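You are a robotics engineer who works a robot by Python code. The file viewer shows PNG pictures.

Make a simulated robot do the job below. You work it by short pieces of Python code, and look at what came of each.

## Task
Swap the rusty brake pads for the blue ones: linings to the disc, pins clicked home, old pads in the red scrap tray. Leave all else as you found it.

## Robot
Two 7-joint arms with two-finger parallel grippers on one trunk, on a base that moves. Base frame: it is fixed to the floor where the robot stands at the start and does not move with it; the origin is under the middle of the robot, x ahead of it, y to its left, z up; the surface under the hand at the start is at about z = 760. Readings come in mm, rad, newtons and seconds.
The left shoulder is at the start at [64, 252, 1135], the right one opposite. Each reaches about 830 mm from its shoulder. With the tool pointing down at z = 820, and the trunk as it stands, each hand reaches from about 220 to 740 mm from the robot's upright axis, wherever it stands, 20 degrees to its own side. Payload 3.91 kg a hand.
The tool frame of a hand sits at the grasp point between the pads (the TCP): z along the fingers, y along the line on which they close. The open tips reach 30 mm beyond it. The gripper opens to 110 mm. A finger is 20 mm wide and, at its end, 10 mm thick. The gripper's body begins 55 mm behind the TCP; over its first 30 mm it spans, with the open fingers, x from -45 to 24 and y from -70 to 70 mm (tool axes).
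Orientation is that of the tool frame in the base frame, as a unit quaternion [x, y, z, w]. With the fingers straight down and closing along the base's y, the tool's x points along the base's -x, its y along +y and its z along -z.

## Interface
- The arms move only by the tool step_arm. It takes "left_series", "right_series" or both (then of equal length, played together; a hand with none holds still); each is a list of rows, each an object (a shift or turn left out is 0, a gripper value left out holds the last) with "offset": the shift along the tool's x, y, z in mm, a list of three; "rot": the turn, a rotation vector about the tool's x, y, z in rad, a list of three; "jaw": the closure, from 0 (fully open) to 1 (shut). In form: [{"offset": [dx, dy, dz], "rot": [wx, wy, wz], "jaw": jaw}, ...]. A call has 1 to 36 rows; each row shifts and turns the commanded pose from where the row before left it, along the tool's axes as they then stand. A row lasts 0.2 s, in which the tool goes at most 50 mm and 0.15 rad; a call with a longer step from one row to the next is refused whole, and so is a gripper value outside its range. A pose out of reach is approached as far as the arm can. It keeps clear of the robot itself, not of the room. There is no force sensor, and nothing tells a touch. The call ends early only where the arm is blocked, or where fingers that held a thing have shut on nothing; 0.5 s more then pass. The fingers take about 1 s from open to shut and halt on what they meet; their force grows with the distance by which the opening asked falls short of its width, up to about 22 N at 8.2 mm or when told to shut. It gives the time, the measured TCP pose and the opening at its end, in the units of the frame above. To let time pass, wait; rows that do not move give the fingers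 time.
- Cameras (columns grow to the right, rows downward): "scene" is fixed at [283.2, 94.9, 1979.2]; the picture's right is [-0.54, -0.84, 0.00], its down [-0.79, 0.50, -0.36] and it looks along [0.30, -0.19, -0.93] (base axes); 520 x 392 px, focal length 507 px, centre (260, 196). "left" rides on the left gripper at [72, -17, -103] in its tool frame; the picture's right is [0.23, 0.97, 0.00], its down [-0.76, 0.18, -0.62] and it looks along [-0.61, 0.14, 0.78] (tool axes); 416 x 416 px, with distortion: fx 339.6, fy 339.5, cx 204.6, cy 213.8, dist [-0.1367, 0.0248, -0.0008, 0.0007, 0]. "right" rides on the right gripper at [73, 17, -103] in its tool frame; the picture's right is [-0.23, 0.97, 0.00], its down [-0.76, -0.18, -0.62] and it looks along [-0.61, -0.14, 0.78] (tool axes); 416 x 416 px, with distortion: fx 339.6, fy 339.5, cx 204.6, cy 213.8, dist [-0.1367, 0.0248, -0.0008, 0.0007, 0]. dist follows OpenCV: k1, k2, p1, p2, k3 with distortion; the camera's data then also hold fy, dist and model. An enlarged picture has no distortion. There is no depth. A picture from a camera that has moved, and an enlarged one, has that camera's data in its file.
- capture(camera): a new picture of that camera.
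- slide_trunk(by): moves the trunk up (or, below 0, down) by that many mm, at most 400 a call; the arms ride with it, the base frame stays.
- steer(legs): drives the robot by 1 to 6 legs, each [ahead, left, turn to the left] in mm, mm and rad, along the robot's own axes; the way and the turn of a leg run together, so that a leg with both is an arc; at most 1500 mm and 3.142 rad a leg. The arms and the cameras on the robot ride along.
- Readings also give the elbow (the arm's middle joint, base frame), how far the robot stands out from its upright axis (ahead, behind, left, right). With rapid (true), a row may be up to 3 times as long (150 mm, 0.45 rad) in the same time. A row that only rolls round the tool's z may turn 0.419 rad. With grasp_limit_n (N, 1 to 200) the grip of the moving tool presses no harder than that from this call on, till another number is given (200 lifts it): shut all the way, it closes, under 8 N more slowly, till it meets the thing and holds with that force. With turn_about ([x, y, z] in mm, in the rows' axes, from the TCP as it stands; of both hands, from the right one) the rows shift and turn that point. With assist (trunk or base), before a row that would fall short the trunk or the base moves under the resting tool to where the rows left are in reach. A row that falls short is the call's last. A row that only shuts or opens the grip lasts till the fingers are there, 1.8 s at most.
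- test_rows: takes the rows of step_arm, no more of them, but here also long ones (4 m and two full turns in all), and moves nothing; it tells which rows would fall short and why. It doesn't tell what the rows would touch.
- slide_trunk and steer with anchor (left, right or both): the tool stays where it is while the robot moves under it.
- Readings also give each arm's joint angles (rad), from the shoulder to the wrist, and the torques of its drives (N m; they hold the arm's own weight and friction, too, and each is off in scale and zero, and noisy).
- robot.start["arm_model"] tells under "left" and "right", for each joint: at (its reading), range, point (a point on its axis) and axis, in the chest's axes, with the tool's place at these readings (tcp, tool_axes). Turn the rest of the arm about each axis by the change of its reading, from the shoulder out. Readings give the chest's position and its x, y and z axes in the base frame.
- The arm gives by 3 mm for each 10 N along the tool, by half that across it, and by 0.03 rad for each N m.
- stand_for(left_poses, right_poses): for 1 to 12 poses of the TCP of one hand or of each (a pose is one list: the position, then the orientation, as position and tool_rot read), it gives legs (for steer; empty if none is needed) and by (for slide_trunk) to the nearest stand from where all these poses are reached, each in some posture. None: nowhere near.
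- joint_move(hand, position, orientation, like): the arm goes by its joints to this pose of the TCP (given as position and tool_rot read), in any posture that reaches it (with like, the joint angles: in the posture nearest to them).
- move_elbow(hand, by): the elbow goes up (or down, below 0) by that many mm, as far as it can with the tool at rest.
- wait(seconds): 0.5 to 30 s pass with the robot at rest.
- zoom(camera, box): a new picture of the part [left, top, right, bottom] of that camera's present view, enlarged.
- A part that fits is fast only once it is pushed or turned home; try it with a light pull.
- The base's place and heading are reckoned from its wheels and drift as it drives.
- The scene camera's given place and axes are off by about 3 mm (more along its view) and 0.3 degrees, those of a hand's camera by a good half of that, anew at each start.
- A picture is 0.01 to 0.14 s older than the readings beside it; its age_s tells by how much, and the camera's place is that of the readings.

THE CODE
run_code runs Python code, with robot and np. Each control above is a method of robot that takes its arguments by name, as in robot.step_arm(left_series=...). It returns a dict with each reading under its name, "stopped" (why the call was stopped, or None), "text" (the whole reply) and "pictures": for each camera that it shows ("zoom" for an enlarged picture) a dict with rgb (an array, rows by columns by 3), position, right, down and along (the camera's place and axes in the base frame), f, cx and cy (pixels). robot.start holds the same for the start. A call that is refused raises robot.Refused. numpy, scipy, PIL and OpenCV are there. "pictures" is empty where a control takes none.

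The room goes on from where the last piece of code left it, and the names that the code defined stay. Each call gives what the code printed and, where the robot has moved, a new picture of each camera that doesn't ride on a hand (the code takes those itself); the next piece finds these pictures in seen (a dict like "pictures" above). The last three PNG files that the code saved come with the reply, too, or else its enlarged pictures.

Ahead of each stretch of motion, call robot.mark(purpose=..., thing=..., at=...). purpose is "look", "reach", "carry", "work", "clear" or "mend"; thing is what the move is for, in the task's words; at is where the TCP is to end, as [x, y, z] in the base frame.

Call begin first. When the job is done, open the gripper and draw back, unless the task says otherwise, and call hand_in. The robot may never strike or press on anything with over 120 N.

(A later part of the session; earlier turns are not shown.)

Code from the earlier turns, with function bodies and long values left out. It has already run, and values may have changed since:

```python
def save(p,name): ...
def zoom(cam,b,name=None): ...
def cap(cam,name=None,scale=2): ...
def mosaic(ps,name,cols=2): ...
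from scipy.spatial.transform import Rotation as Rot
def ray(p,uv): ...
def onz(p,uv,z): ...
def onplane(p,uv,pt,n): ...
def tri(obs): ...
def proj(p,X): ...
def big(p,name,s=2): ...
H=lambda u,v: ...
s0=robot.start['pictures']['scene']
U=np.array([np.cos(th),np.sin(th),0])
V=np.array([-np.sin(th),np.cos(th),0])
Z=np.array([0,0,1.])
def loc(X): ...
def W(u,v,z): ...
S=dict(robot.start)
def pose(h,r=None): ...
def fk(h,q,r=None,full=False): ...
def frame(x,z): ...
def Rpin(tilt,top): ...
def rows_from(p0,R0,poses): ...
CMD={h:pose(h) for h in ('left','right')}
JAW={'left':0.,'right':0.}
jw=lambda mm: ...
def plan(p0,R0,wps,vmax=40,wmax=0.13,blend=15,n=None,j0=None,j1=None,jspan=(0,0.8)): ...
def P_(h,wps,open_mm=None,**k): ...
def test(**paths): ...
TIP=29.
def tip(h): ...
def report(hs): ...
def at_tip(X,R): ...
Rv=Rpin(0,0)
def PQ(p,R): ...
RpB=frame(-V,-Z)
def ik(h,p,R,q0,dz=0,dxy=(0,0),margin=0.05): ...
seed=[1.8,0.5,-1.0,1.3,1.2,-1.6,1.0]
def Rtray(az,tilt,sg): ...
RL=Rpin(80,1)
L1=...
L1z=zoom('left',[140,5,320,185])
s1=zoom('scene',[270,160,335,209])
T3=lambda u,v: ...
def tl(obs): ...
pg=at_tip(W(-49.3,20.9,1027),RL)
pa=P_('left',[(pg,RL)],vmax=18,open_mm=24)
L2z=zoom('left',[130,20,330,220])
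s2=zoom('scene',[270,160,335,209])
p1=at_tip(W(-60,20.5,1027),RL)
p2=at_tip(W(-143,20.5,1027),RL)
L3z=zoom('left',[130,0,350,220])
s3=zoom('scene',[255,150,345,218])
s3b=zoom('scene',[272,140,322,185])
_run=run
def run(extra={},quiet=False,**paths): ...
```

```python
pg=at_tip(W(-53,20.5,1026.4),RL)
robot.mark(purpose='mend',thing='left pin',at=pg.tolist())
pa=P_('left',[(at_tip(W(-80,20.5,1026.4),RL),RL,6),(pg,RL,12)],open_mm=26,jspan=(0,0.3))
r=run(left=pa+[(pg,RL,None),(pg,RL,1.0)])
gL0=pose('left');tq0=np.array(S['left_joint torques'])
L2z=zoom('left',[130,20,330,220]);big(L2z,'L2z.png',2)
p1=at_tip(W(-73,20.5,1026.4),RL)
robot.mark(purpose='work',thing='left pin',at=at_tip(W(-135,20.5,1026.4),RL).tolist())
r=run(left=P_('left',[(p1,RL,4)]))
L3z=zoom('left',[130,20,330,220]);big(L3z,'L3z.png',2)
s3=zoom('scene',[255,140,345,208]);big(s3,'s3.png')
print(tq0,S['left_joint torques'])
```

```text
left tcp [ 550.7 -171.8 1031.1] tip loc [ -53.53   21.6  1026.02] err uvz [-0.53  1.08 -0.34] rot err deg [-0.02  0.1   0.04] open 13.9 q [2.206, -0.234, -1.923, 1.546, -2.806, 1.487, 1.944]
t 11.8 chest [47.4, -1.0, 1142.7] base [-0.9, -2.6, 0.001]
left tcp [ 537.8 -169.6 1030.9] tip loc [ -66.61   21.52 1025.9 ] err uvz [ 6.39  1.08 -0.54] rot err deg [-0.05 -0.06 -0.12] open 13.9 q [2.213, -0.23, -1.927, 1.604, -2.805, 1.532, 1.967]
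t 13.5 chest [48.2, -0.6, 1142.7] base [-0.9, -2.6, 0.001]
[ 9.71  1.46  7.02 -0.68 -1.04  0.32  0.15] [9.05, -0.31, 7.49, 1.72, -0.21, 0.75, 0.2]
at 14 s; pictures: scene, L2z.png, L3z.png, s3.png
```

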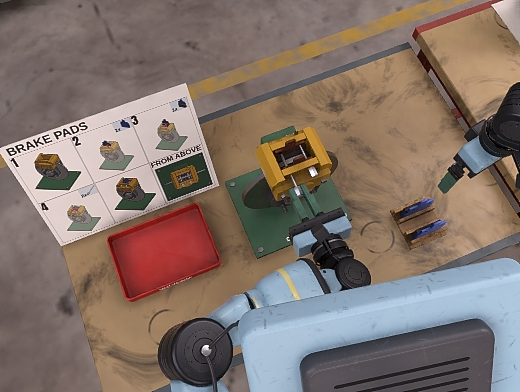

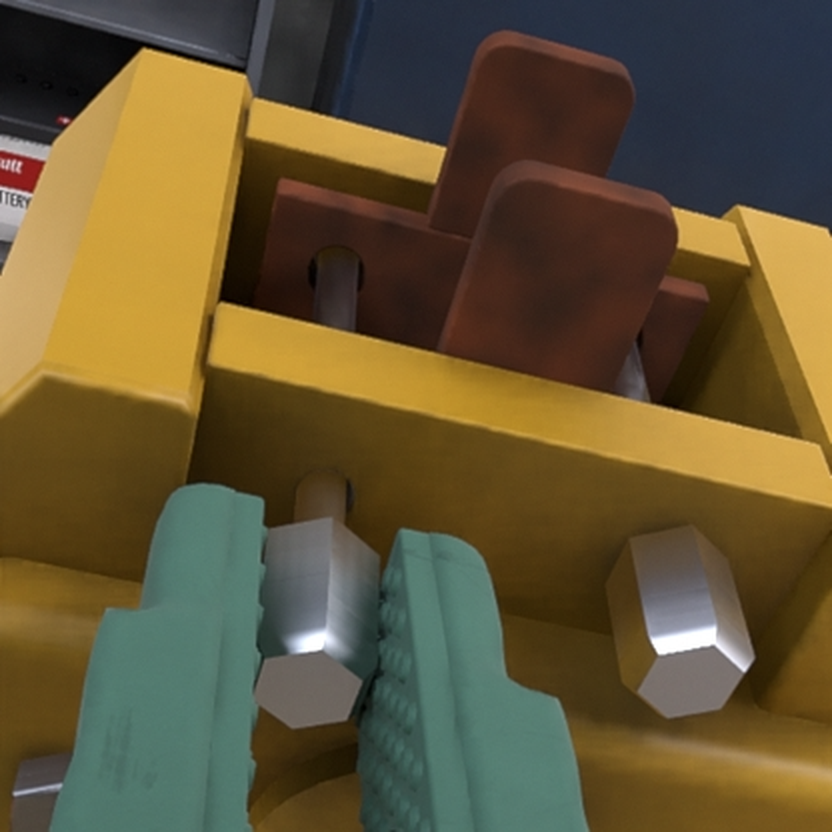

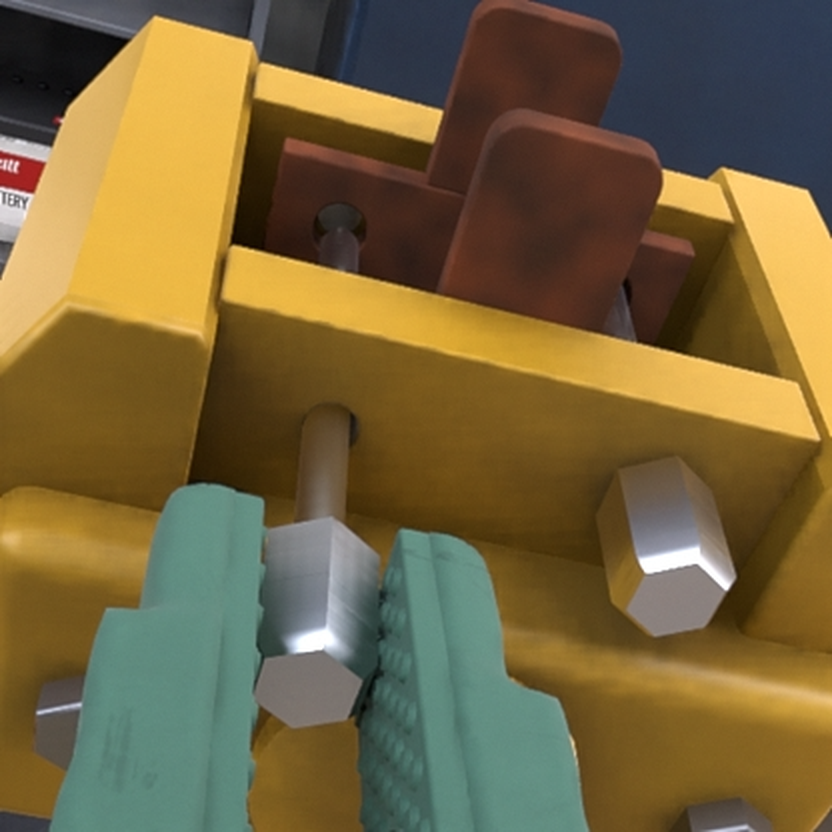

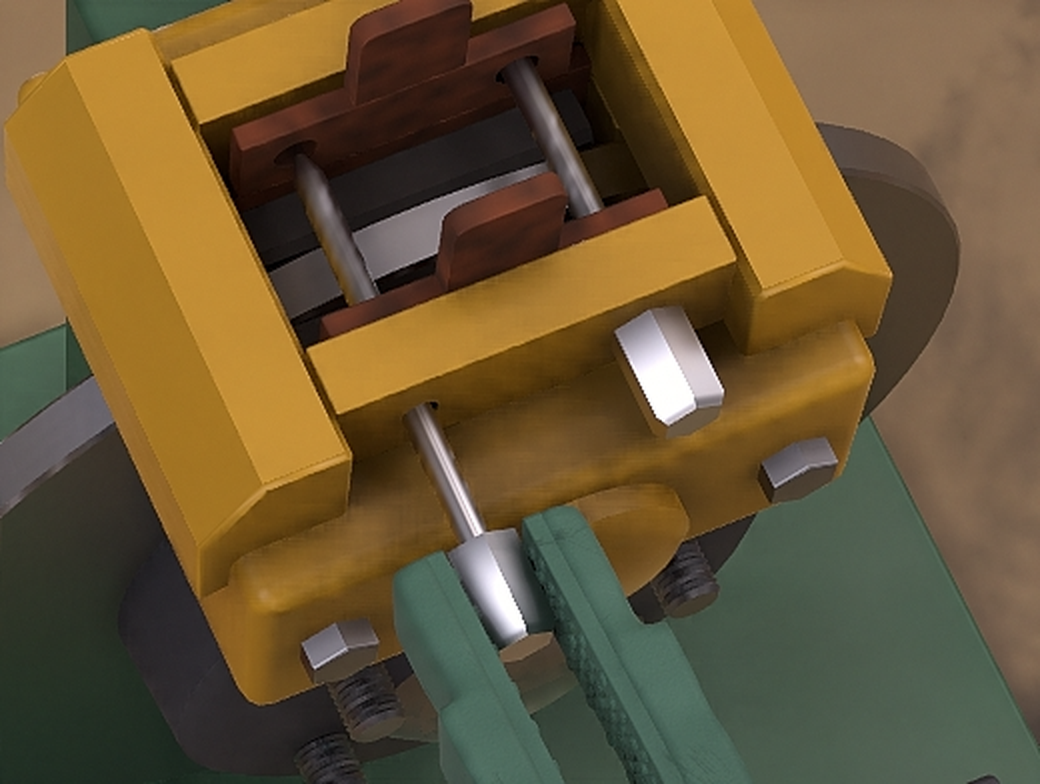

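```python
def jac(h,q,pt=TIP):
    P,R=fk(h,q);P=P+R.apply([0,0,pt]);J=np.zeros((6,7))
    for i in range(7):
        q2=np.array(q,float);q2[i]+=1e-4;P2,R2=fk(h,q2);P2=P2+R2.apply([0,0,pt])
        J[:3,i]=(P2-P)/1e-4/1000;J[3:,i]=(R2*R.inv()).as_rotvec()/1e-4
    return J
def force(h,t0):
    J=jac(h,S[h+'_joint angles']);dt=np.array(S[h+'_joint torques'])-t0
    F,res,*_=np.linalg.lstsq(J[:3].T,dt,rcond=None)
    return np.array([F@U,F@V,F[2]]),dt-J[:3].T@F
print(force('left',tq0))
h1=zoom('left',[175,55,245,150]);big(h1,'h1.png',2)
s3b=zoom('scene',[272,140,322,185]);big(s3b,'s3b.png')
print(S['text'])
```

```text
(array([-9.7 ,  2.66,  0.63]), array([ 0.01, -0.01,  0.21, -0.09,  0.4 , -0.02,  0.05]))
clock: 13.5
left_position: [537.8, -169.6, 1030.9]
left_tool_rot: [0.763, -0.065, 0.641, 0.055]
left_opening: 13.9
left_joint angles: [2.213, -0.23, -1.927, 1.604, -2.805, 1.532, 1.967]
left_joint torques: [9.05, -0.31, 7.49, 1.72, -0.21, 0.75, 0.2]
left_elbow: [381.8, 148.6, 1177.2]
right_position: [396.3, -441.3, 1136.9]
right_tool_rot: [0.0, 1.0, 0.0, -0.001]
right_opening: 109.9
right_joint angles: [0.356, 2.014, 0.394, 1.878, 2.072, -1.67, 0.447]
right_joint torques: [9.82, 10.37, 7.42, -2.86, -0.1, -0.04, -0.15]
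right_elbow: [108.7, -549.2, 1285.3]
left joints allow a turn about the tool's z of: [0.0, -1.047]
trunk travel left (down, up): [-398.0, 117.0]
robot x, y, heading: [-0.9, -2.6, 0.001]
stands out: [570.0, 291.0, 318.0, 626.0]
chest position: [48.2, -0.6, 1142.7]
chest axes: [[0.8903, 0.0002, -0.4553], [0.0, 1.0, 0.0005], [0.4553, -0.0004, 0.8903]]
at 14 s; pictures: h1.png, s3b.png
```

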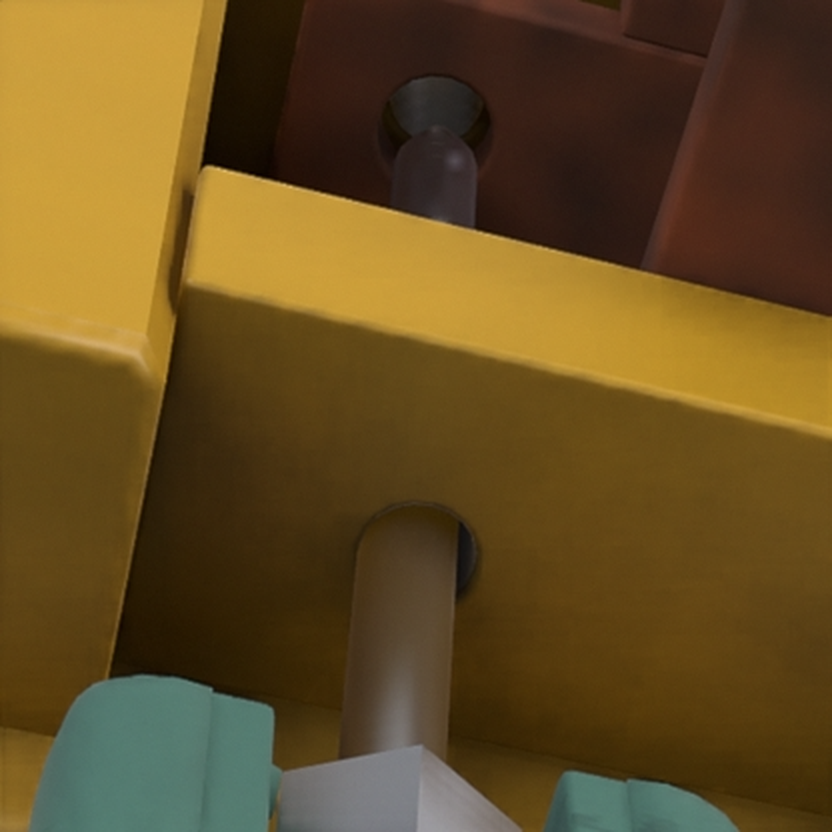

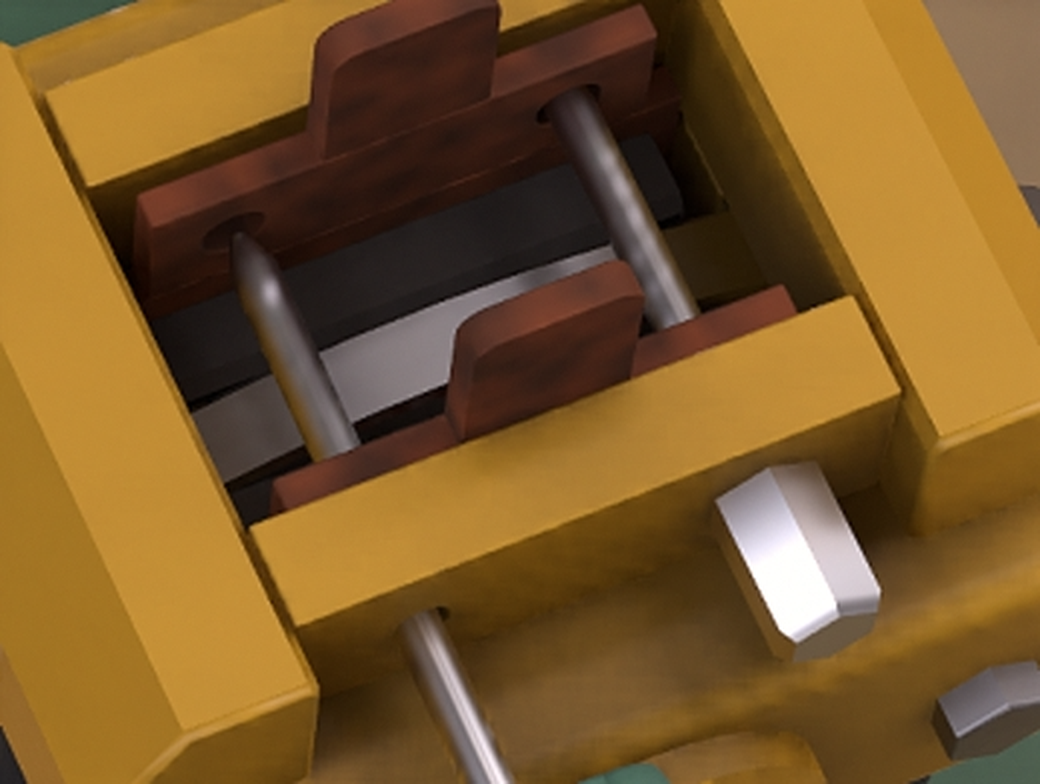

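```python
TL=lambda u,v,z:(at_tip(W(u,v,z),RL),RL)
r=run(left=[TL(-73,19.6,1026.3),TL(-73.5,18.8,1026.2),TL(-75,18.8,1026.2),TL(-77,18.8,1026.2),TL(-80,18.8,1026.2),TL(-83,18.8,1026.2),TL(-85,18.8,1026.2)])
print(force('left',tq0))
h1=zoom('left',[150,40,280,190]);big(h1,'h1.png',2)
s3=zoom('scene',[255,140,345,208]);big(s3,'s3.png')
```

```text
left tcp [ 520.5 -168.2 1030.7] tip loc [ -83.91   20.25 1025.62] err uvz [ 1.1   1.26 -0.54] rot err deg [0.01 0.09 0.37] open 13.9 q [2.201, -0.232, -1.906, 1.646, -2.81, 1.588, 1.958]
t 15.4 chest [46.5, 0.5, 1143.4] base [-1.1, -2.5, 0.001]
(array([-4.84, -0.08,  1.03]), array([-0.05,  0.13,  0.2 ,  0.07,  0.11, -0.14, -0.09]))
at 15 s; pictures: scene, h1.png, s3.png
```

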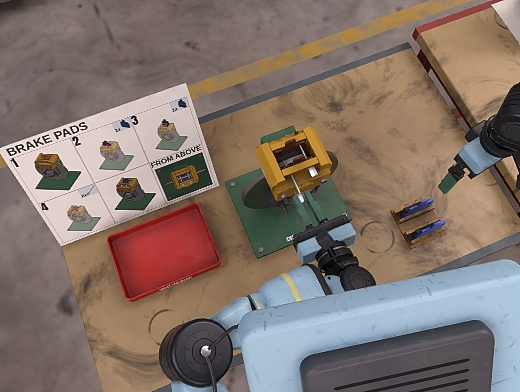

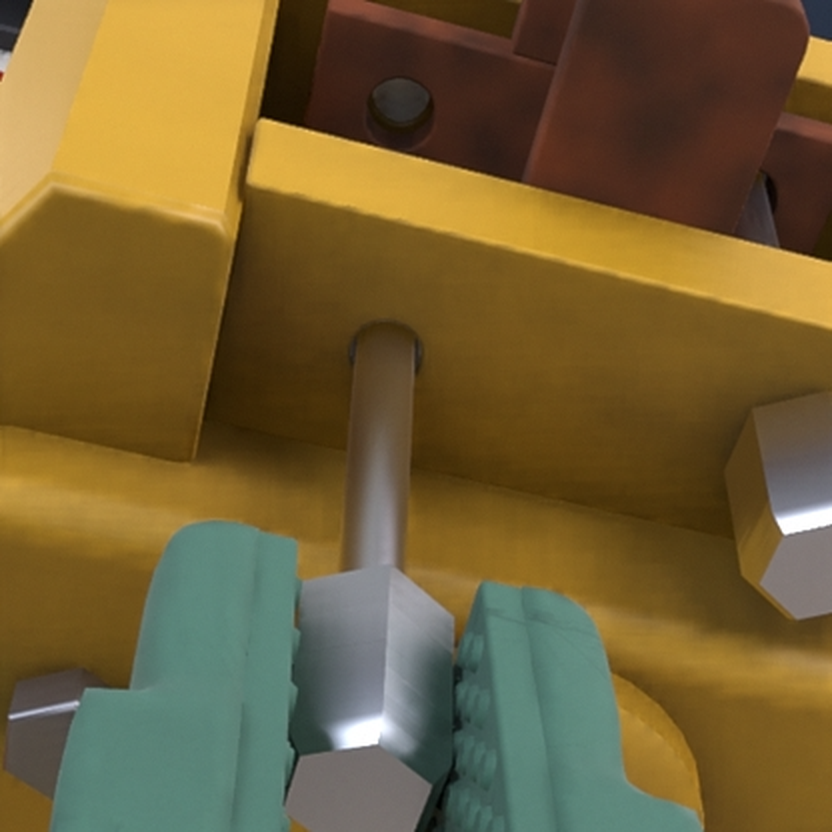

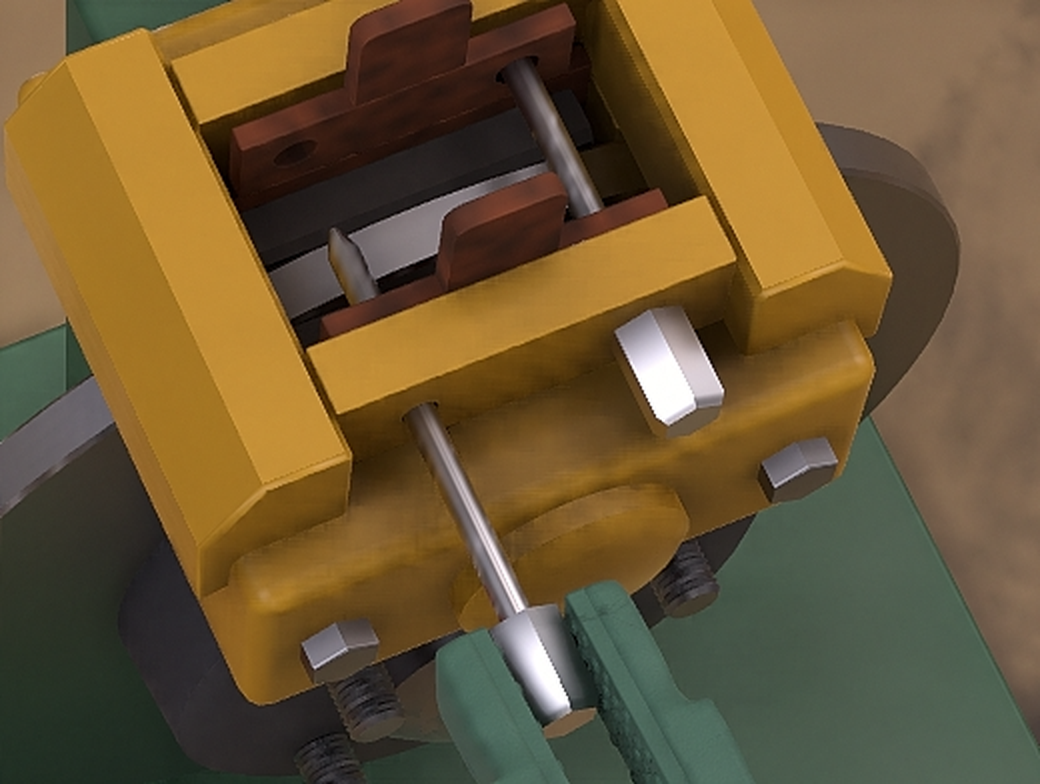

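```python
r=run(left=P_('left',[(*TL(-130,18.8,1026.4),7)]))
gL1=pose('left');cL1=CMD['left'];tqL1=np.array(S['left_joint torques'])
print(force('left',tq0))
Lref=zoom('left',[160,20,260,120]);big(Lref,'h1.png',2)
Lref2=zoom('left',[120,10,330,220]);big(Lref2,'h2.png',2)
sref=zoom('scene',[262,160,349,226]);big(sref,'s3.png')
```

```text
left tcp [ 475.4 -162.1 1030.5] tip loc [-129.4    18.57 1025.38] err uvz [ 0.61 -0.28 -0.94] rot err deg [-0.08  0.19  0.13] open 13.9 q [2.197, -0.239, -1.883, 1.784, -2.805, 1.73, 1.986]
t 17.5 chest [47.0, -0.2, 1143.0] base [-0.9, -2.6, 0.001]
(array([-1.54,  0.7 , -0.86]), array([-0.75,  0.37,  0.75,  0.05, -0.41,  0.08,  0.07]))
at 17 s; pictures: scene, h1.png, h2.png, s3.png
```

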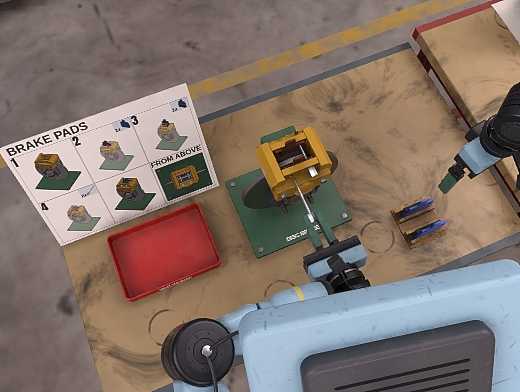

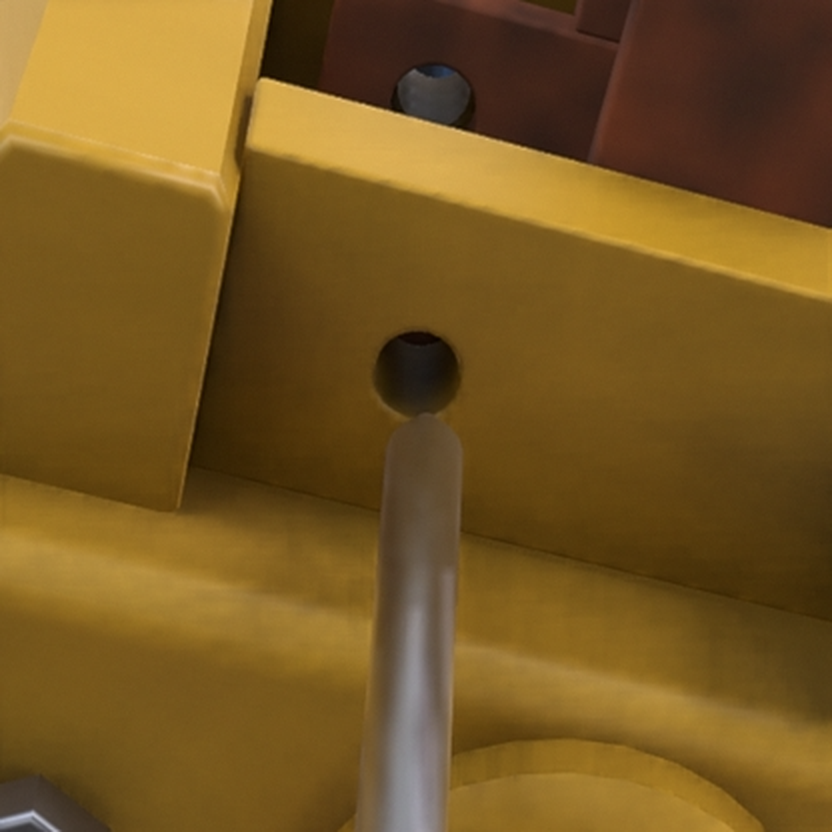

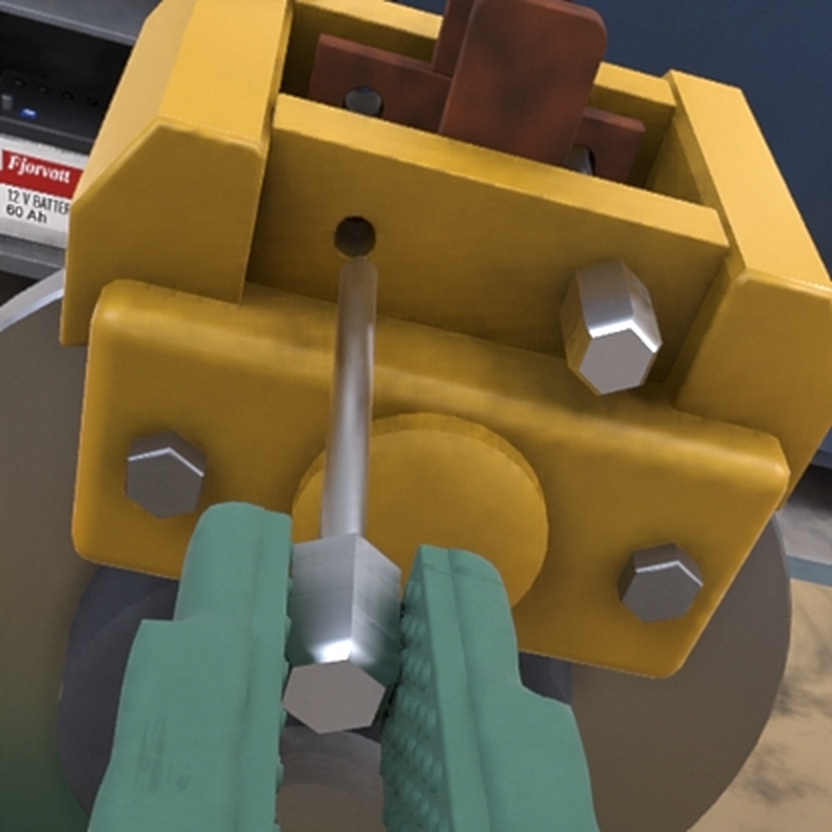

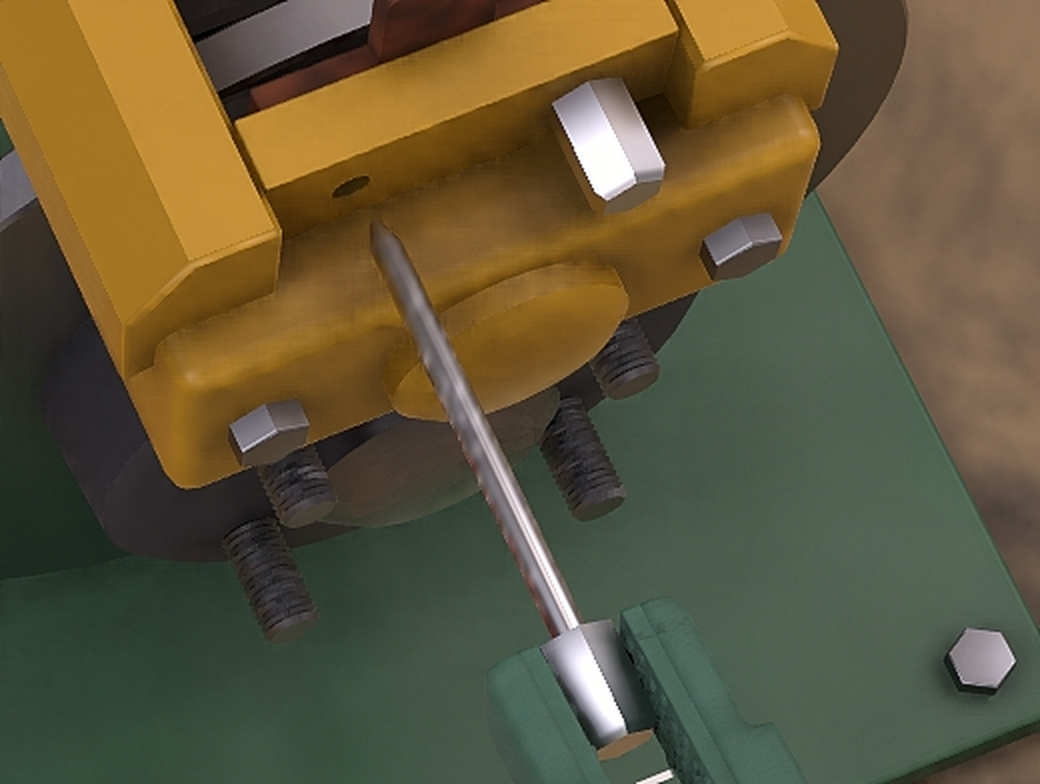

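```python
print('hole',tl([(Lref,H(417,373)),(sref,H(351,187))]))
print('tip',tl([(Lref,H(426,421)),(sref,H(376,223))]))
print('ridge front',tl([(Lref2,H(358,533)),(sref,H(574,627))]))
def yaw(R,deg): return Rot.from_rotvec(Z*np.radians(deg))*R
for X,yw,tilt in [((430,280,1100),-55,88),((430,280,1100),-40,85),((450,300,1080),0,80),((420,250,1080),-20,80),((400,220,1080),-45,88)]:
    pa=P_('left',[(cL1[0]-25*U+15*V+5*Z,RL),(np.array(X,float),yaw(Rpin(tilt,1),yw))])
    print(X,yw,len(pa),test(left=pa),ik('left',*pa[-1][:2],S['left_joint angles']))
pR=at_tip(W(-56,-22.6,1020),Rv)
print(ik('right',pR-30*U+45*Z,Rv,seed))
```

```text
hole (array([ -37.37,   21.55, 1027.57]), array([0.61, 0.61]))
tip (array([ -45.18,   20.45, 1027.55]), array([0.49, 0.49]))
ridge front (array([-126.47,   20.44, 1033.23]), array([1.23, 1.23]))
(430, 280, 1100) -55 14 left hand would fall short: row 5, 6, 7, 8, 9, 10, 11, 12, 13, 14 (row 5: joint 5 at its end (1 is at the shoulder); short by 3.0 mm and 0.0 rad; another posture of the arm reaches the last pose; with assist the robot looks for a place from which the rows are in reach) (array([ 0.3 ,  2.14, -0.31,  2.19, -2.2 , -0.89,  0.64]), np.float64(0.0012847813834659316), array([ 122.97,  536.3 , 1299.24]))
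(430, 280, 1100) -40 14 left hand would fall short: row 6, 7, 8, 9, 10, 11, 12, 13, 14 (row 6: joint 1, 5 at its end (1 is at the shoulder); short by 13.0 mm and 0.035 rad; another posture of the arm reaches the last pose; with assist the robot looks for a place from which the rows are in reach) (array([ 0.58,  2.04, -0.46,  2.37, -1.95, -0.51,  0.42]), np.float64(0.00580138758270402), array([  76.25,  555.15, 1273.58]))
(450, 300, 1080) 0 14 left hand would fall short: row 8, 9, 10, 11, 12, 13, 14 (row 8: joint 4 at its end (1 is at the shoulder); short by 35.0 mm and 0.0 rad; the last pose is in reach with the trunk moved by 100.0 mm; with assist the robot looks for a place from which the rows are in reach) (array([ 2.92,  1.64, -2.49,  2.46, -2.81,  0.58,  1.25]), np.float64(46.74184525476984), array([  80.21,  585.07, 1115.1 ]))
(420, 250, 1080) -20 13 left hand would fall short: row 7, 8, 9, 10, 11, 12, 13 (row 7: joint 4, 5 at its end (1 is at the shoulder); short by 25.0 mm and 0.017 rad; the last pose is in reach with the trunk moved by 100.0 mm; with assist the robot looks for a place from which the rows are in reach) (array([ 2.22,  1.64, -1.84,  2.46, -2.55,  0.2 ,  0.94]), np.float64(43.744466078131964), array([  71.09,  585.82, 1126.89]))
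(400, 220, 1080) -45 12 left hand would fall short: row 5, 6, 7, 8, 9, 10, 11, 12 (row 5: the arm would meet the robot's body; short by 4.0 mm and 0.0 rad; another posture of the arm reaches the last pose; with assist the robot looks for a place from which the rows are in reach) (array([ 0.62,  1.74, -0.43,  2.46, -2.09, -0.3 ,  0.38]), np.float64(6.926995980701854), array([  85.49,  582.04, 1180.54]))
(array([ 2.48,  0.65, -1.77,  1.55,  1.91, -1.65,  1.05]), np.float64(0.0022739395455827973), array([ 322.53, -431.42, 1248.56]))
at 17 s; pictures: scene
```

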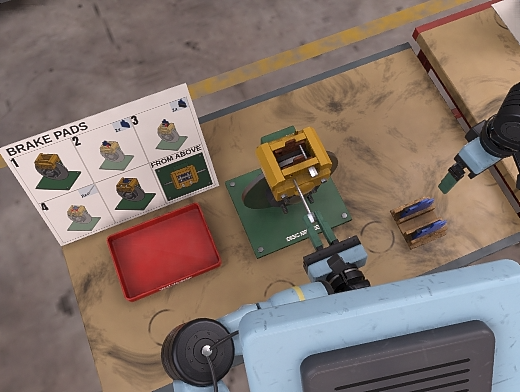

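```python
for X,yw in [((600,300,1110),20),((580,320,1120),30),((600,280,1120),0),((620,300,1120),-15),((560,330,1120),40)]:
    pa=P_('left',[(cL1[0]-15*U+25*V+8*Z,RL),(cL1[0]+120*V+30*Z,yaw(RL,yw*0.25)),(np.array(X,float),yaw(RL,yw))],blend=50)
    print(X,yw,len(pa),test(left=pa),ik('left',*pa[-1][:2],S['left_joint angles']))
    print('  back',test(left=pa+pa[::-1][1:]+[cL1]))
print([ (onz(s0,uv,762)) for uv in [(62,246),(218,186)]])
print(tri([(s0,(187,83)),(L1,H(217,0))]))
```

```text
(600, 300, 1110) 20 15 every row is in reach (array([ 2.85,  0.8 , -2.52,  2.17, -2.81,  1.16,  2.04]), np.float64(7.192336808929693), array([ 250.6 ,  479.  , 1293.68]))
  back left hand would fall short: row 29 (row 29: the arm would meet the robot's body; short by 11.0 mm and 0.0 rad; another posture of the arm reaches the last pose; with assist the robot looks for a place from which the rows are in reach)
(580, 320, 1120) 30 15 every row is in reach (array([ 2.61,  0.96, -2.17,  2.22, -2.81,  1.44,  1.83]), np.float64(0.035148260024607914), array([ 251.49,  511.05, 1231.9 ]))
  back every row is in reach
(600, 280, 1120) 0 14 left hand would fall short: row 9, 10, 11, 12, 13 (row 9: joint 3, 5 at its end (1 is at the shoulder); short by 31.0 mm and 0.017 rad; another posture of the arm reaches the last pose; with assist the robot looks for a place from which the rows are in reach) (array([ 1.26,  0.93, -0.53,  2.16, -2.7 ,  1.02,  0.78]), np.float64(0.024839253490749783), array([ 232.38,  509.67, 1003.2 ]))
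  back left hand would fall short: row 9, 10, 11, 12, 13, 23, 24, 25, 26, 27, 28 (row 9: joint 3, 5 at its end (1 is at the shoulder); short by 31.0 mm and 0.017 rad; another posture of the arm reaches the last pose; with assist the robot looks for a place from which the rows are in reach)
(620, 300, 1120) -15 15 left hand would fall short: row 7, 8, 9, 10, 11, 12, 13, 14 (row 7: joint 1, 3, 5 at its end (1 is at the shoulder); short by 11.0 mm and 0.017 rad; another posture of the arm reaches the last pose; with assist the robot looks for a place from which the rows are in reach) (array([ 1.38,  1.11, -0.68,  1.96, -2.22,  0.59,  0.46]), np.float64(0.00962437274878973), array([ 208.98,  541.44, 1050.34]))
  back left hand would fall short: row 7, 8, 9, 10, 11, 12, 13, 14, 22, 24, 25, 26, 27, 28, 29, 30 (row 7: joint 1, 3, 5 at its end (1 is at the shoulder); short by 11.0 mm and 0.017 rad; another posture of the arm reaches the last pose; with assist the robot looks for a place from which the rows are in reach)
(560, 330, 1120) 40 15 every row is in reach (array([ 2.52,  0.94, -2.06,  2.24, -2.77,  1.69,  1.84]), np.float64(0.010921105526754026), array([ 264.56,  504.86, 1221.76]))
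  back left hand would fall short: row 29 (row 29: the arm would meet the robot's body; short by 9.0 mm and 0.0 rad; another posture of the arm reaches the last pose; with assist the robot looks for a place from which the rows are in reach)
[array([828.85, 329.85, 762.  ]), array([759.55, -78.66, 762.  ])]
(array([ 938.63, -110.1 ,  966.14]), array([11.16, 11.16]))
at 17 s; pictures: scene
```

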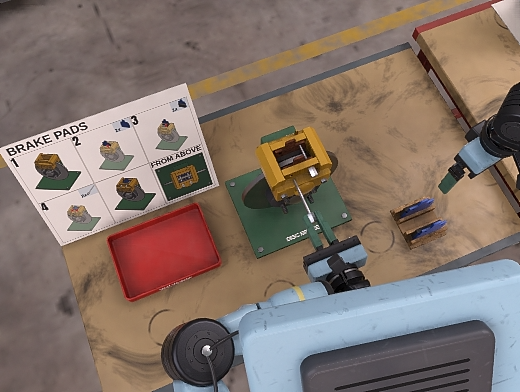

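```python
parkL=(np.array([580.,320,1120]),yaw(RL,30))
paL=P_('left',[(cL1[0]-25*U+25*V+8*Z,RL,25),(cL1[0]-5*U+120*V+30*Z,yaw(RL,8)),parkL],blend=50)
t=test(left=paL);print(t)
if 'every row' in t:
    robot.mark(purpose='carry',thing='left pin',at=parkL[0].tolist())
    r=run(left=paL)
    big(zoom('left',[160,20,260,120]),'h1.png',2)
q0=np.array(S['right_joint angles']);q1=ik('right',pR-40*U+50*Z,Rv,seed)[0];print(q1)
for s in np.linspace(0,1,11):
    P,R=fk('right',q0+(q1-q0)*s);print(loc(P+R.apply([0,0,TIP])),np.degrees((R*Rv.inv()).as_rotvec()))
```

```text
every row is in reach
left tcp [ 580.8  321.6 1119.3] tip loc [-110.43  527.4  1114.3 ] err uvz [ 0.52  1.71 -0.7 ] rot err deg [0.24 0.01 0.15] open 13.9 q [2.609, 0.965, -2.175, 2.213, -2.815, 1.442, 1.829]
t 21.0 chest [47.2, -0.0, 1142.8] base [-0.9, -2.6, 0.001]
[ 2.5   0.67 -1.76  1.59  1.92 -1.66  1.07]
[-189.52 -268.96 1108.78] [ 0.07 -0.05  9.55]
[-194.44 -300.93 1089.4 ] [ 7.29 -2.1  -0.21]
[-193.01 -309.99 1061.36] [15.09 -2.71 -6.88]
[-183.32 -296.19 1032.7 ] [ 22.38  -1.92 -10.41]
[-167.29 -262.81 1010.61] [ 28.06  -0.02 -11.07]
[-149.17 -215.69  999.27] [31.2   2.46 -9.43]
[-133.2  -162.24  999.16] [31.13  4.84 -6.35]
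[-121.6  -110.18 1008.04] [27.62  6.37 -2.87]
[-113.6   -66.4  1023.04] [20.85  6.37 -0.06]
[-106.13  -36.15 1043.01] [11.38  4.34  1.14]
[ -96.   -22.6 1070. ] [ 0. -0.  0.]
at 21 s; pictures: scene, h1.png
```

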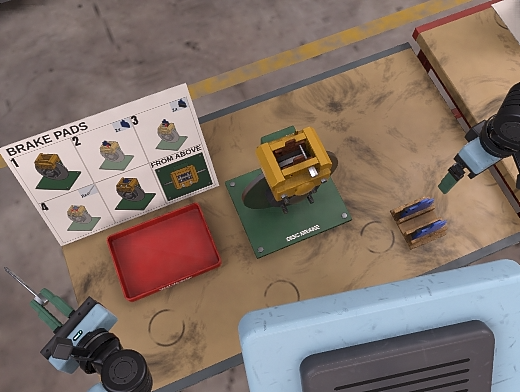

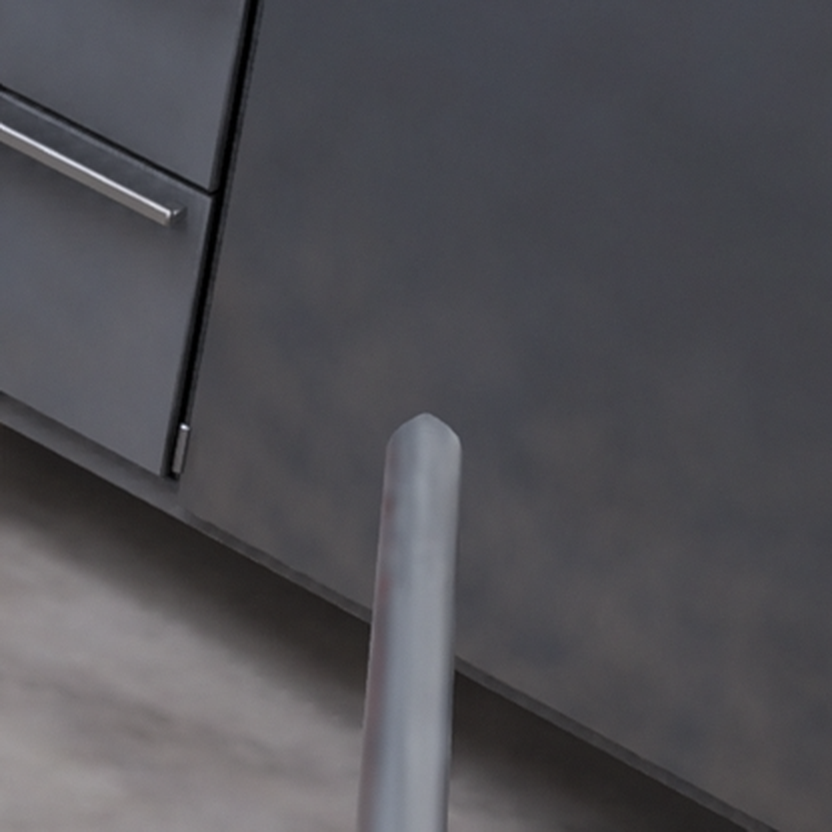

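```python
TR=lambda u,v,z,R=Rv:(at_tip(W(u,v,z),R),R)
for lay in [(-235,-120),(-130,-180),(-235,-40)]:
    seq=[TR(-110,-22.6,1030),TR(-56,-22.6,1020),TR(-150,-22.6,1020),TR(*lay,900),TR(*lay,762),TR(*lay,850),TR(-130,-60,1080,RpB),TR(-20,0,1080,RpB),TR(-20,0,1130,RpB)]
    print(lay,test(right=seq))
print(S['text'])
big(zoom('scene',[290,170,450,290]),'s3.png')
```

```text
(-235, -120) right hand would fall short: row 8, 9 (row 8: joint 2 at its end (1 is at the shoulder); short by 37.0 mm and 0.0 rad; another posture of the arm reaches the last pose; with assist the robot looks for a place from which the rows are in reach)
(-130, -180) right hand would fall short: row 8, 9 (row 8: joint 2 at its end (1 is at the shoulder); short by 37.0 mm and 0.0 rad; another posture of the arm reaches the last pose; with assist the robot looks for a place from which the rows are in reach)
(-235, -40) right hand would fall short: row 8, 9 (row 8: joint 2 at its end (1 is at the shoulder); short by 38.0 mm and 0.0 rad; another posture of the arm reaches the last pose; with assist the robot looks for a place from which the rows are in reach)
clock: 21.0
left_position: [580.8, 321.6, 1119.3]
left_tool_rot: [0.754, 0.135, 0.633, -0.116]
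left_opening: 13.9
left_joint angles: [2.609, 0.965, -2.175, 2.213, -2.815, 1.442, 1.829]
left_joint torques: [8.31, -4.49, 7.48, -0.81, -1.12, 0.28, 0.15]
left_elbow: [252.2, 507.2, 1233.4]
right_position: [395.0, -440.0, 1137.4]
right_tool_rot: [0.0, 1.0, 0.0, 0.0]
right_opening: 109.9
right_joint angles: [0.358, 2.014, 0.394, 1.876, 2.073, -1.67, 0.447]
right_joint torques: [8.75, 11.22, 7.26, -2.61, -0.12, 0.11, -0.19]
right_elbow: [107.5, -548.1, 1281.4]
left joints allow a turn about the tool's z of: [5.061, -1.222]
trunk travel left (down, up): [-398.0, 117.0]
robot x, y, heading: [-0.9, -2.6, 0.001]
stands out: [615.0, 292.0, 586.0, 625.0]
chest position: [47.2, -0.0, 1142.8]
chest axes: [[0.8906, 0.0, -0.4549], [0.0, 1.0, 0.0], [0.4549, 0.0, 0.8906]]
at 21 s; pictures: scene, s3.png
```

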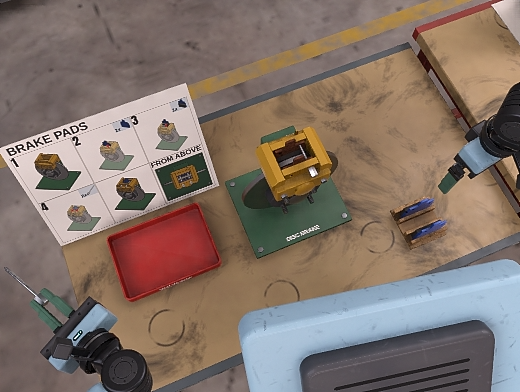

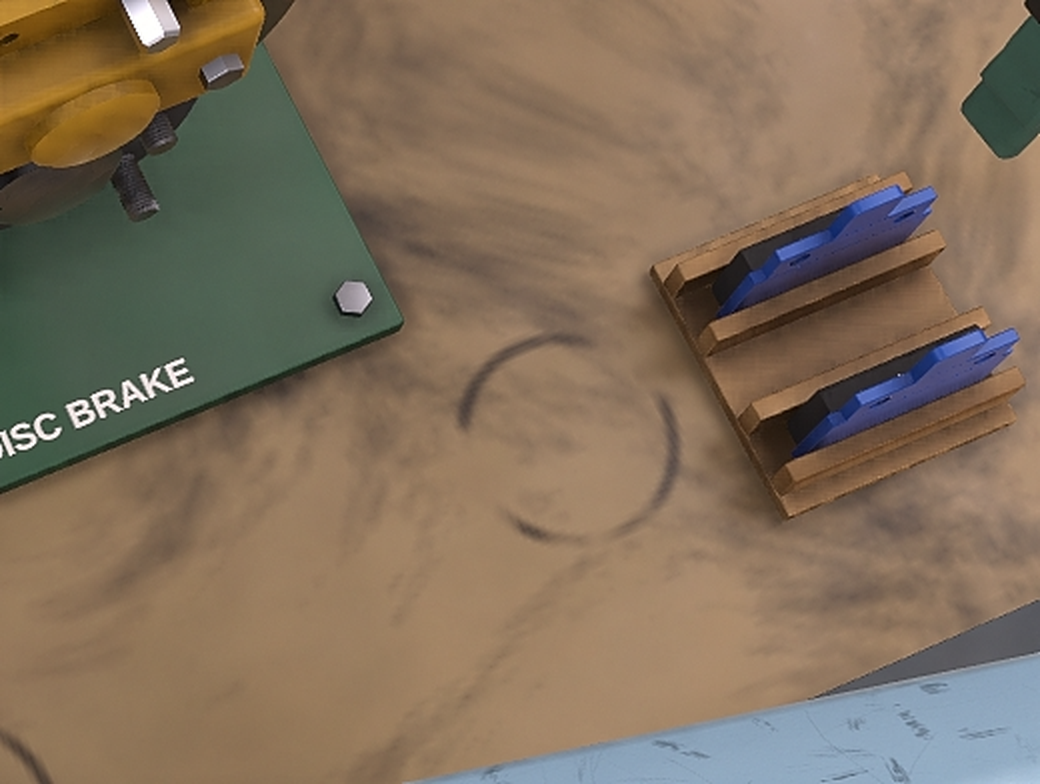

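```python
pp,_=TR(-125,-22.6,1070)
q1=ik('right',pp,Rv,seed)[0];print(q1)
robot.mark(purpose='reach',thing='right pin',at=pR.tolist())
r=robot.joint_move(hand='right',position=pp.tolist(),orientation=Rv.as_quat().tolist(),like=q1.tolist())
S.update(r);print(r['stopped']);CMD['right']=(pp,Rv);report(['right'])
R1=cap('right','R1.png')
R1z=zoom('right',[130,130,290,290]);big(R1z,'R1z.png',3)
s4=zoom('scene',[262,140,372,223]);big(s4,'s3.png')
```

```text
[ 2.5   0.71 -1.73  1.71  1.93 -1.66  1.16]
None
right tcp [ 500.2 -208.3 1098.8] tip loc [-125.81  -22.88 1069.8 ] err uvz [-0.75 -0.27 -0.2 ] rot err deg [ 0.01  0.11 -0.11] open 109.9 q [2.45, 0.717, -1.66, 1.71, 1.901, -1.707, 1.171]
t 26.2 chest [47.0, -0.2, 1142.8] base [-0.9, -2.6, 0.001]
at 26 s; pictures: scene, R1.png, R1z.png, s3.png
```

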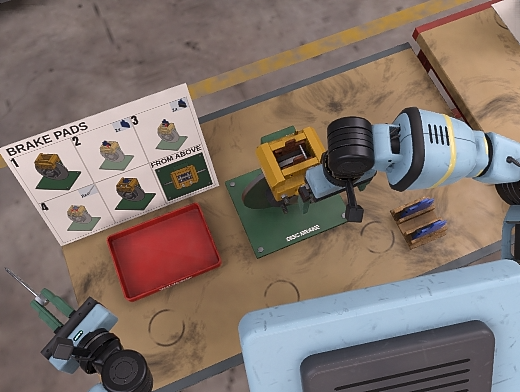

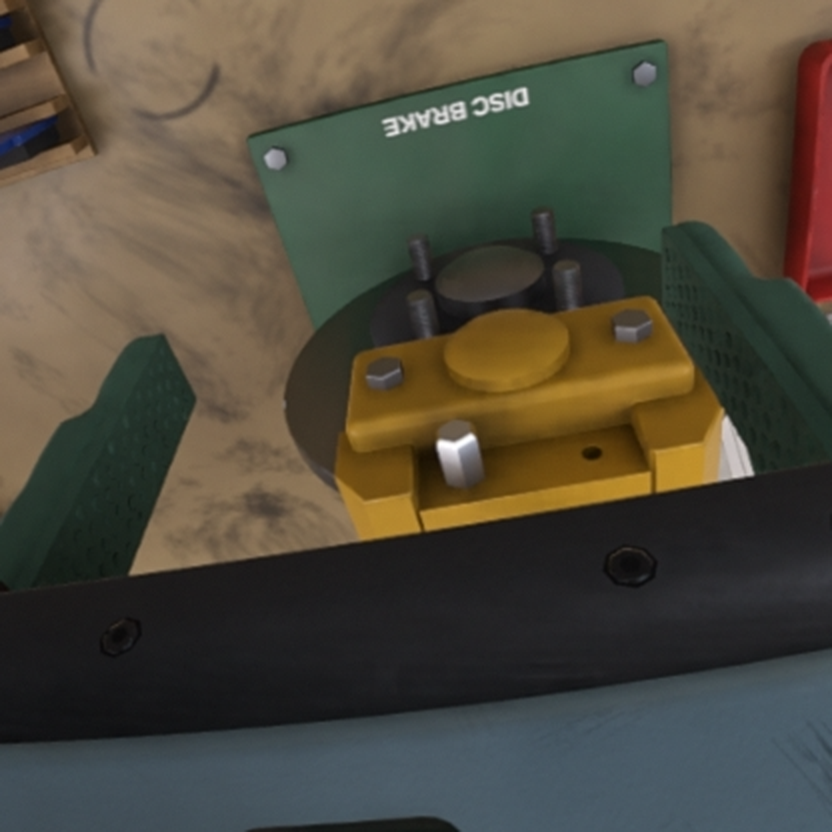

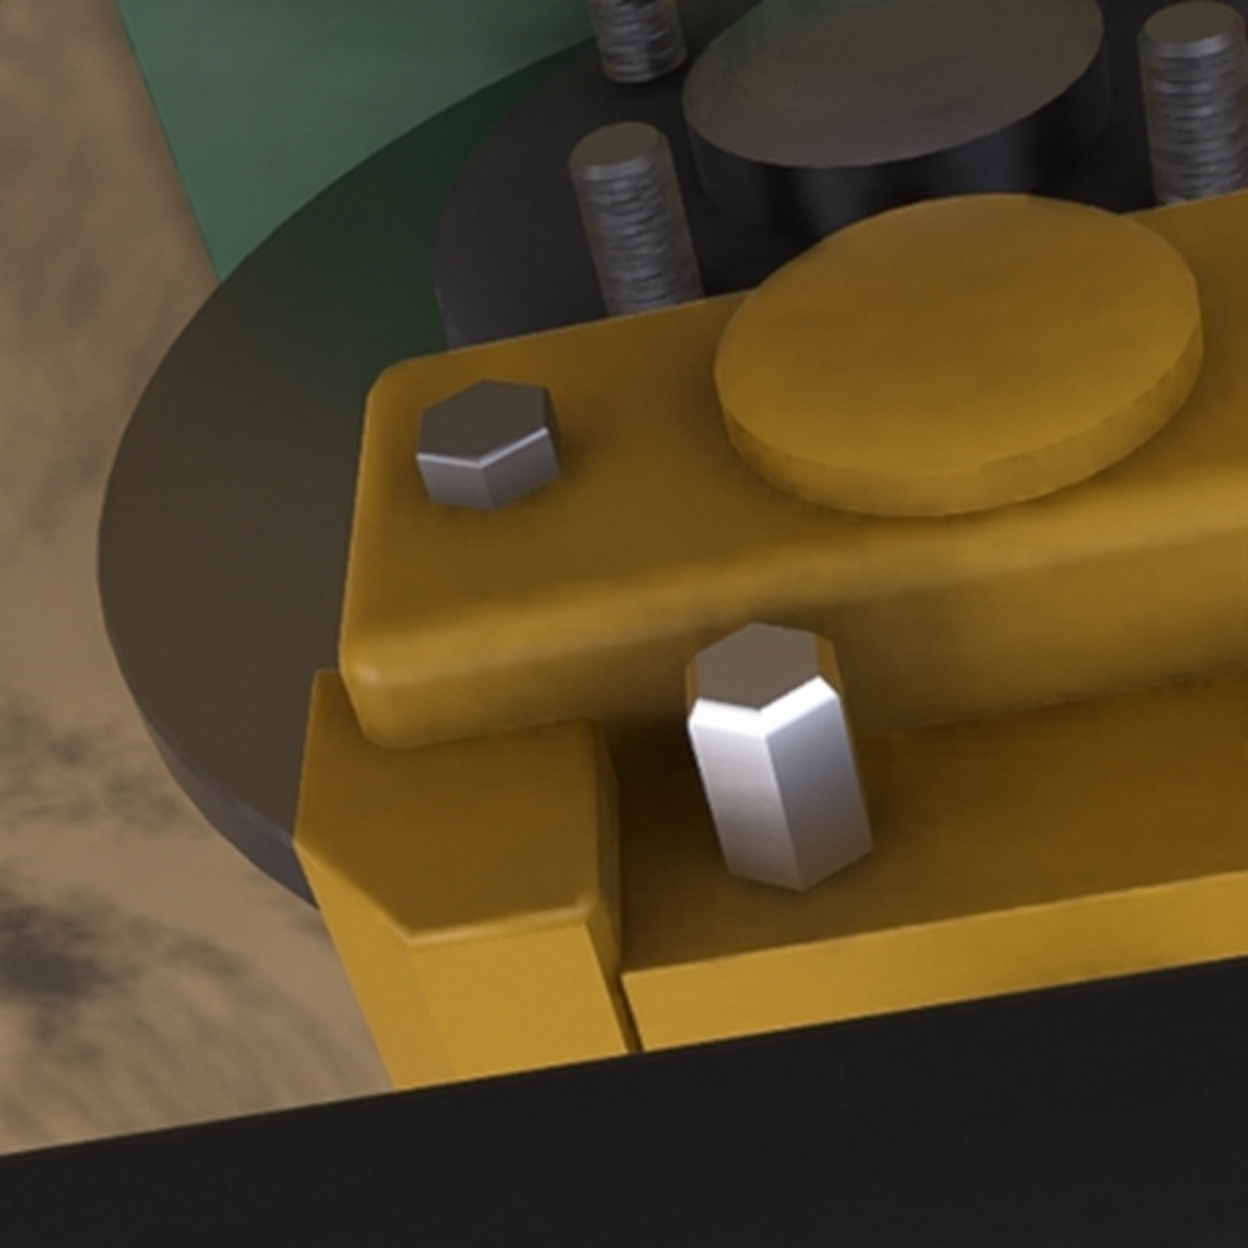

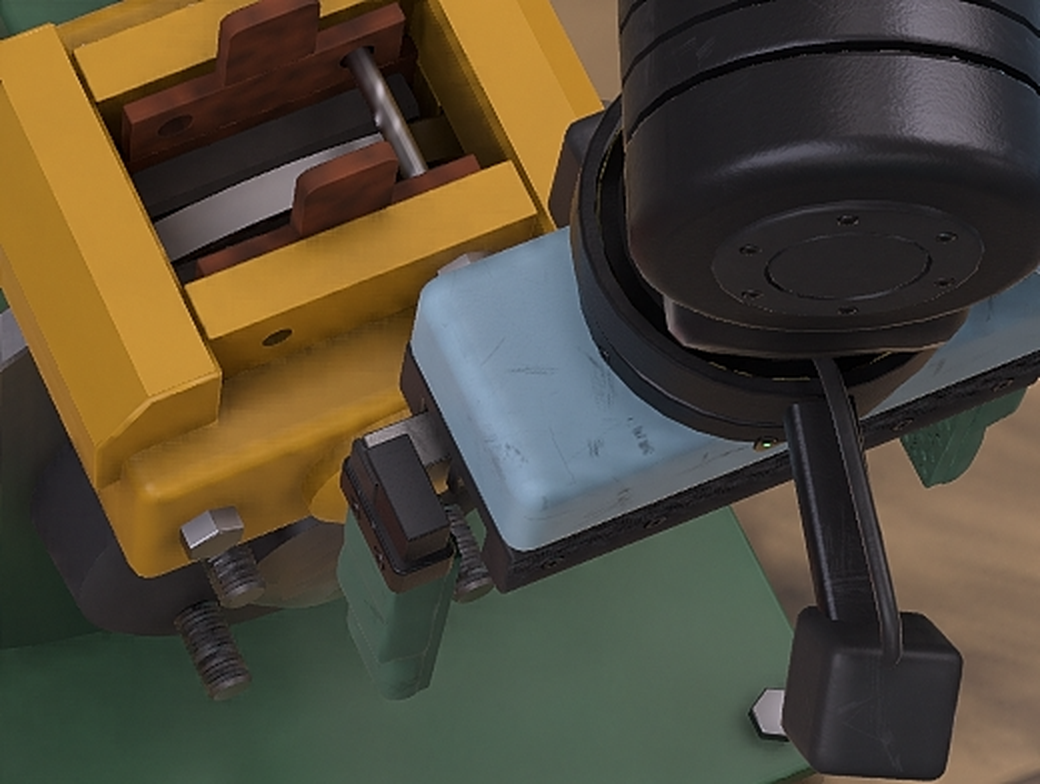

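```python
for n,r_,s,l in [('ridge wall',(804,891),(661,109),(985,703)),('ridge end',(765,735),(723,234),(1007,826)),('end top',(759,710),(724,246),(1003,847)),('end +v',(819,675),(685,269),(936,863)),('end -v',(696,699),(759,242),(1053,888)),('nw -v',(623,973),(779,42),(1191,681))]:
    print(n,tl([(R1z,T3(*r_)),(s1,H(*s))]),tl([(R1z,T3(*r_)),(L1z,T3(*l))]))
print(loc(onz(R1z,T3(759,710),1032.2)),loc(onz(R1z,T3(804,891),1034)),loc(onz(R1,H(592,453),1027.2)))
p,R=pose('right')
for uv in [(163,335),(662,228)]:
    X=onplane(R1,H(*uv),p+R.apply([0,0,29]),R.apply([0,0,1]));print(R.inv().apply(X-p))
# table height from plate corner and ring stain
st=zoom('scene',[215,215,300,279]);big(st,'st.png')
rt=zoom('right',[300,5,370,75]);big(rt,'rt.png')
rt2=zoom('right',[30,0,150,100]);big(rt2,'rt2.png')
```

```text
ridge wall (array([ -38.24,  -22.76, 1037.43]), array([1.5, 1.5])) (array([ -31.48,  -25.06, 1031.08]), array([0.28, 0.28]))
ridge end (array([ -56.97,  -22.71, 1037.59]), array([1.57, 1.57])) (array([ -49.67,  -25.18, 1029.84]), array([0.27, 0.27]))
end top (array([ -57.51,  -22.93, 1034.83]), array([1.62, 1.62])) (array([ -51.59,  -25.13, 1028.79]), array([0.09, 0.09]))
end +v (array([ -57.25,  -17.78, 1031.35]), array([1.45, 1.45])) (array([ -52.65,  -19.62, 1026.62]), array([0.27, 0.27]))
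end -v (array([ -57.88,  -28.08, 1032.36]), array([1.72, 1.72])) (array([ -52.26,  -30.64, 1026.48]), array([0.19, 0.19]))
nw -v (array([ -38.17,  -38.92, 1043.91]), array([1.68, 1.68])) (array([ -31.38,  -42.16, 1037.6 ]), array([0.3, 0.3]))
[ -54.34  -24.7  1032.2 ] [ -34.05  -24.54 1034.  ] [ -34.6    20.14 1027.2 ]
[  7.03 -57.89  29.  ]
[ 7.45 55.63 29.  ]
at 26 s; pictures: st.png, rt.png, rt2.png
```

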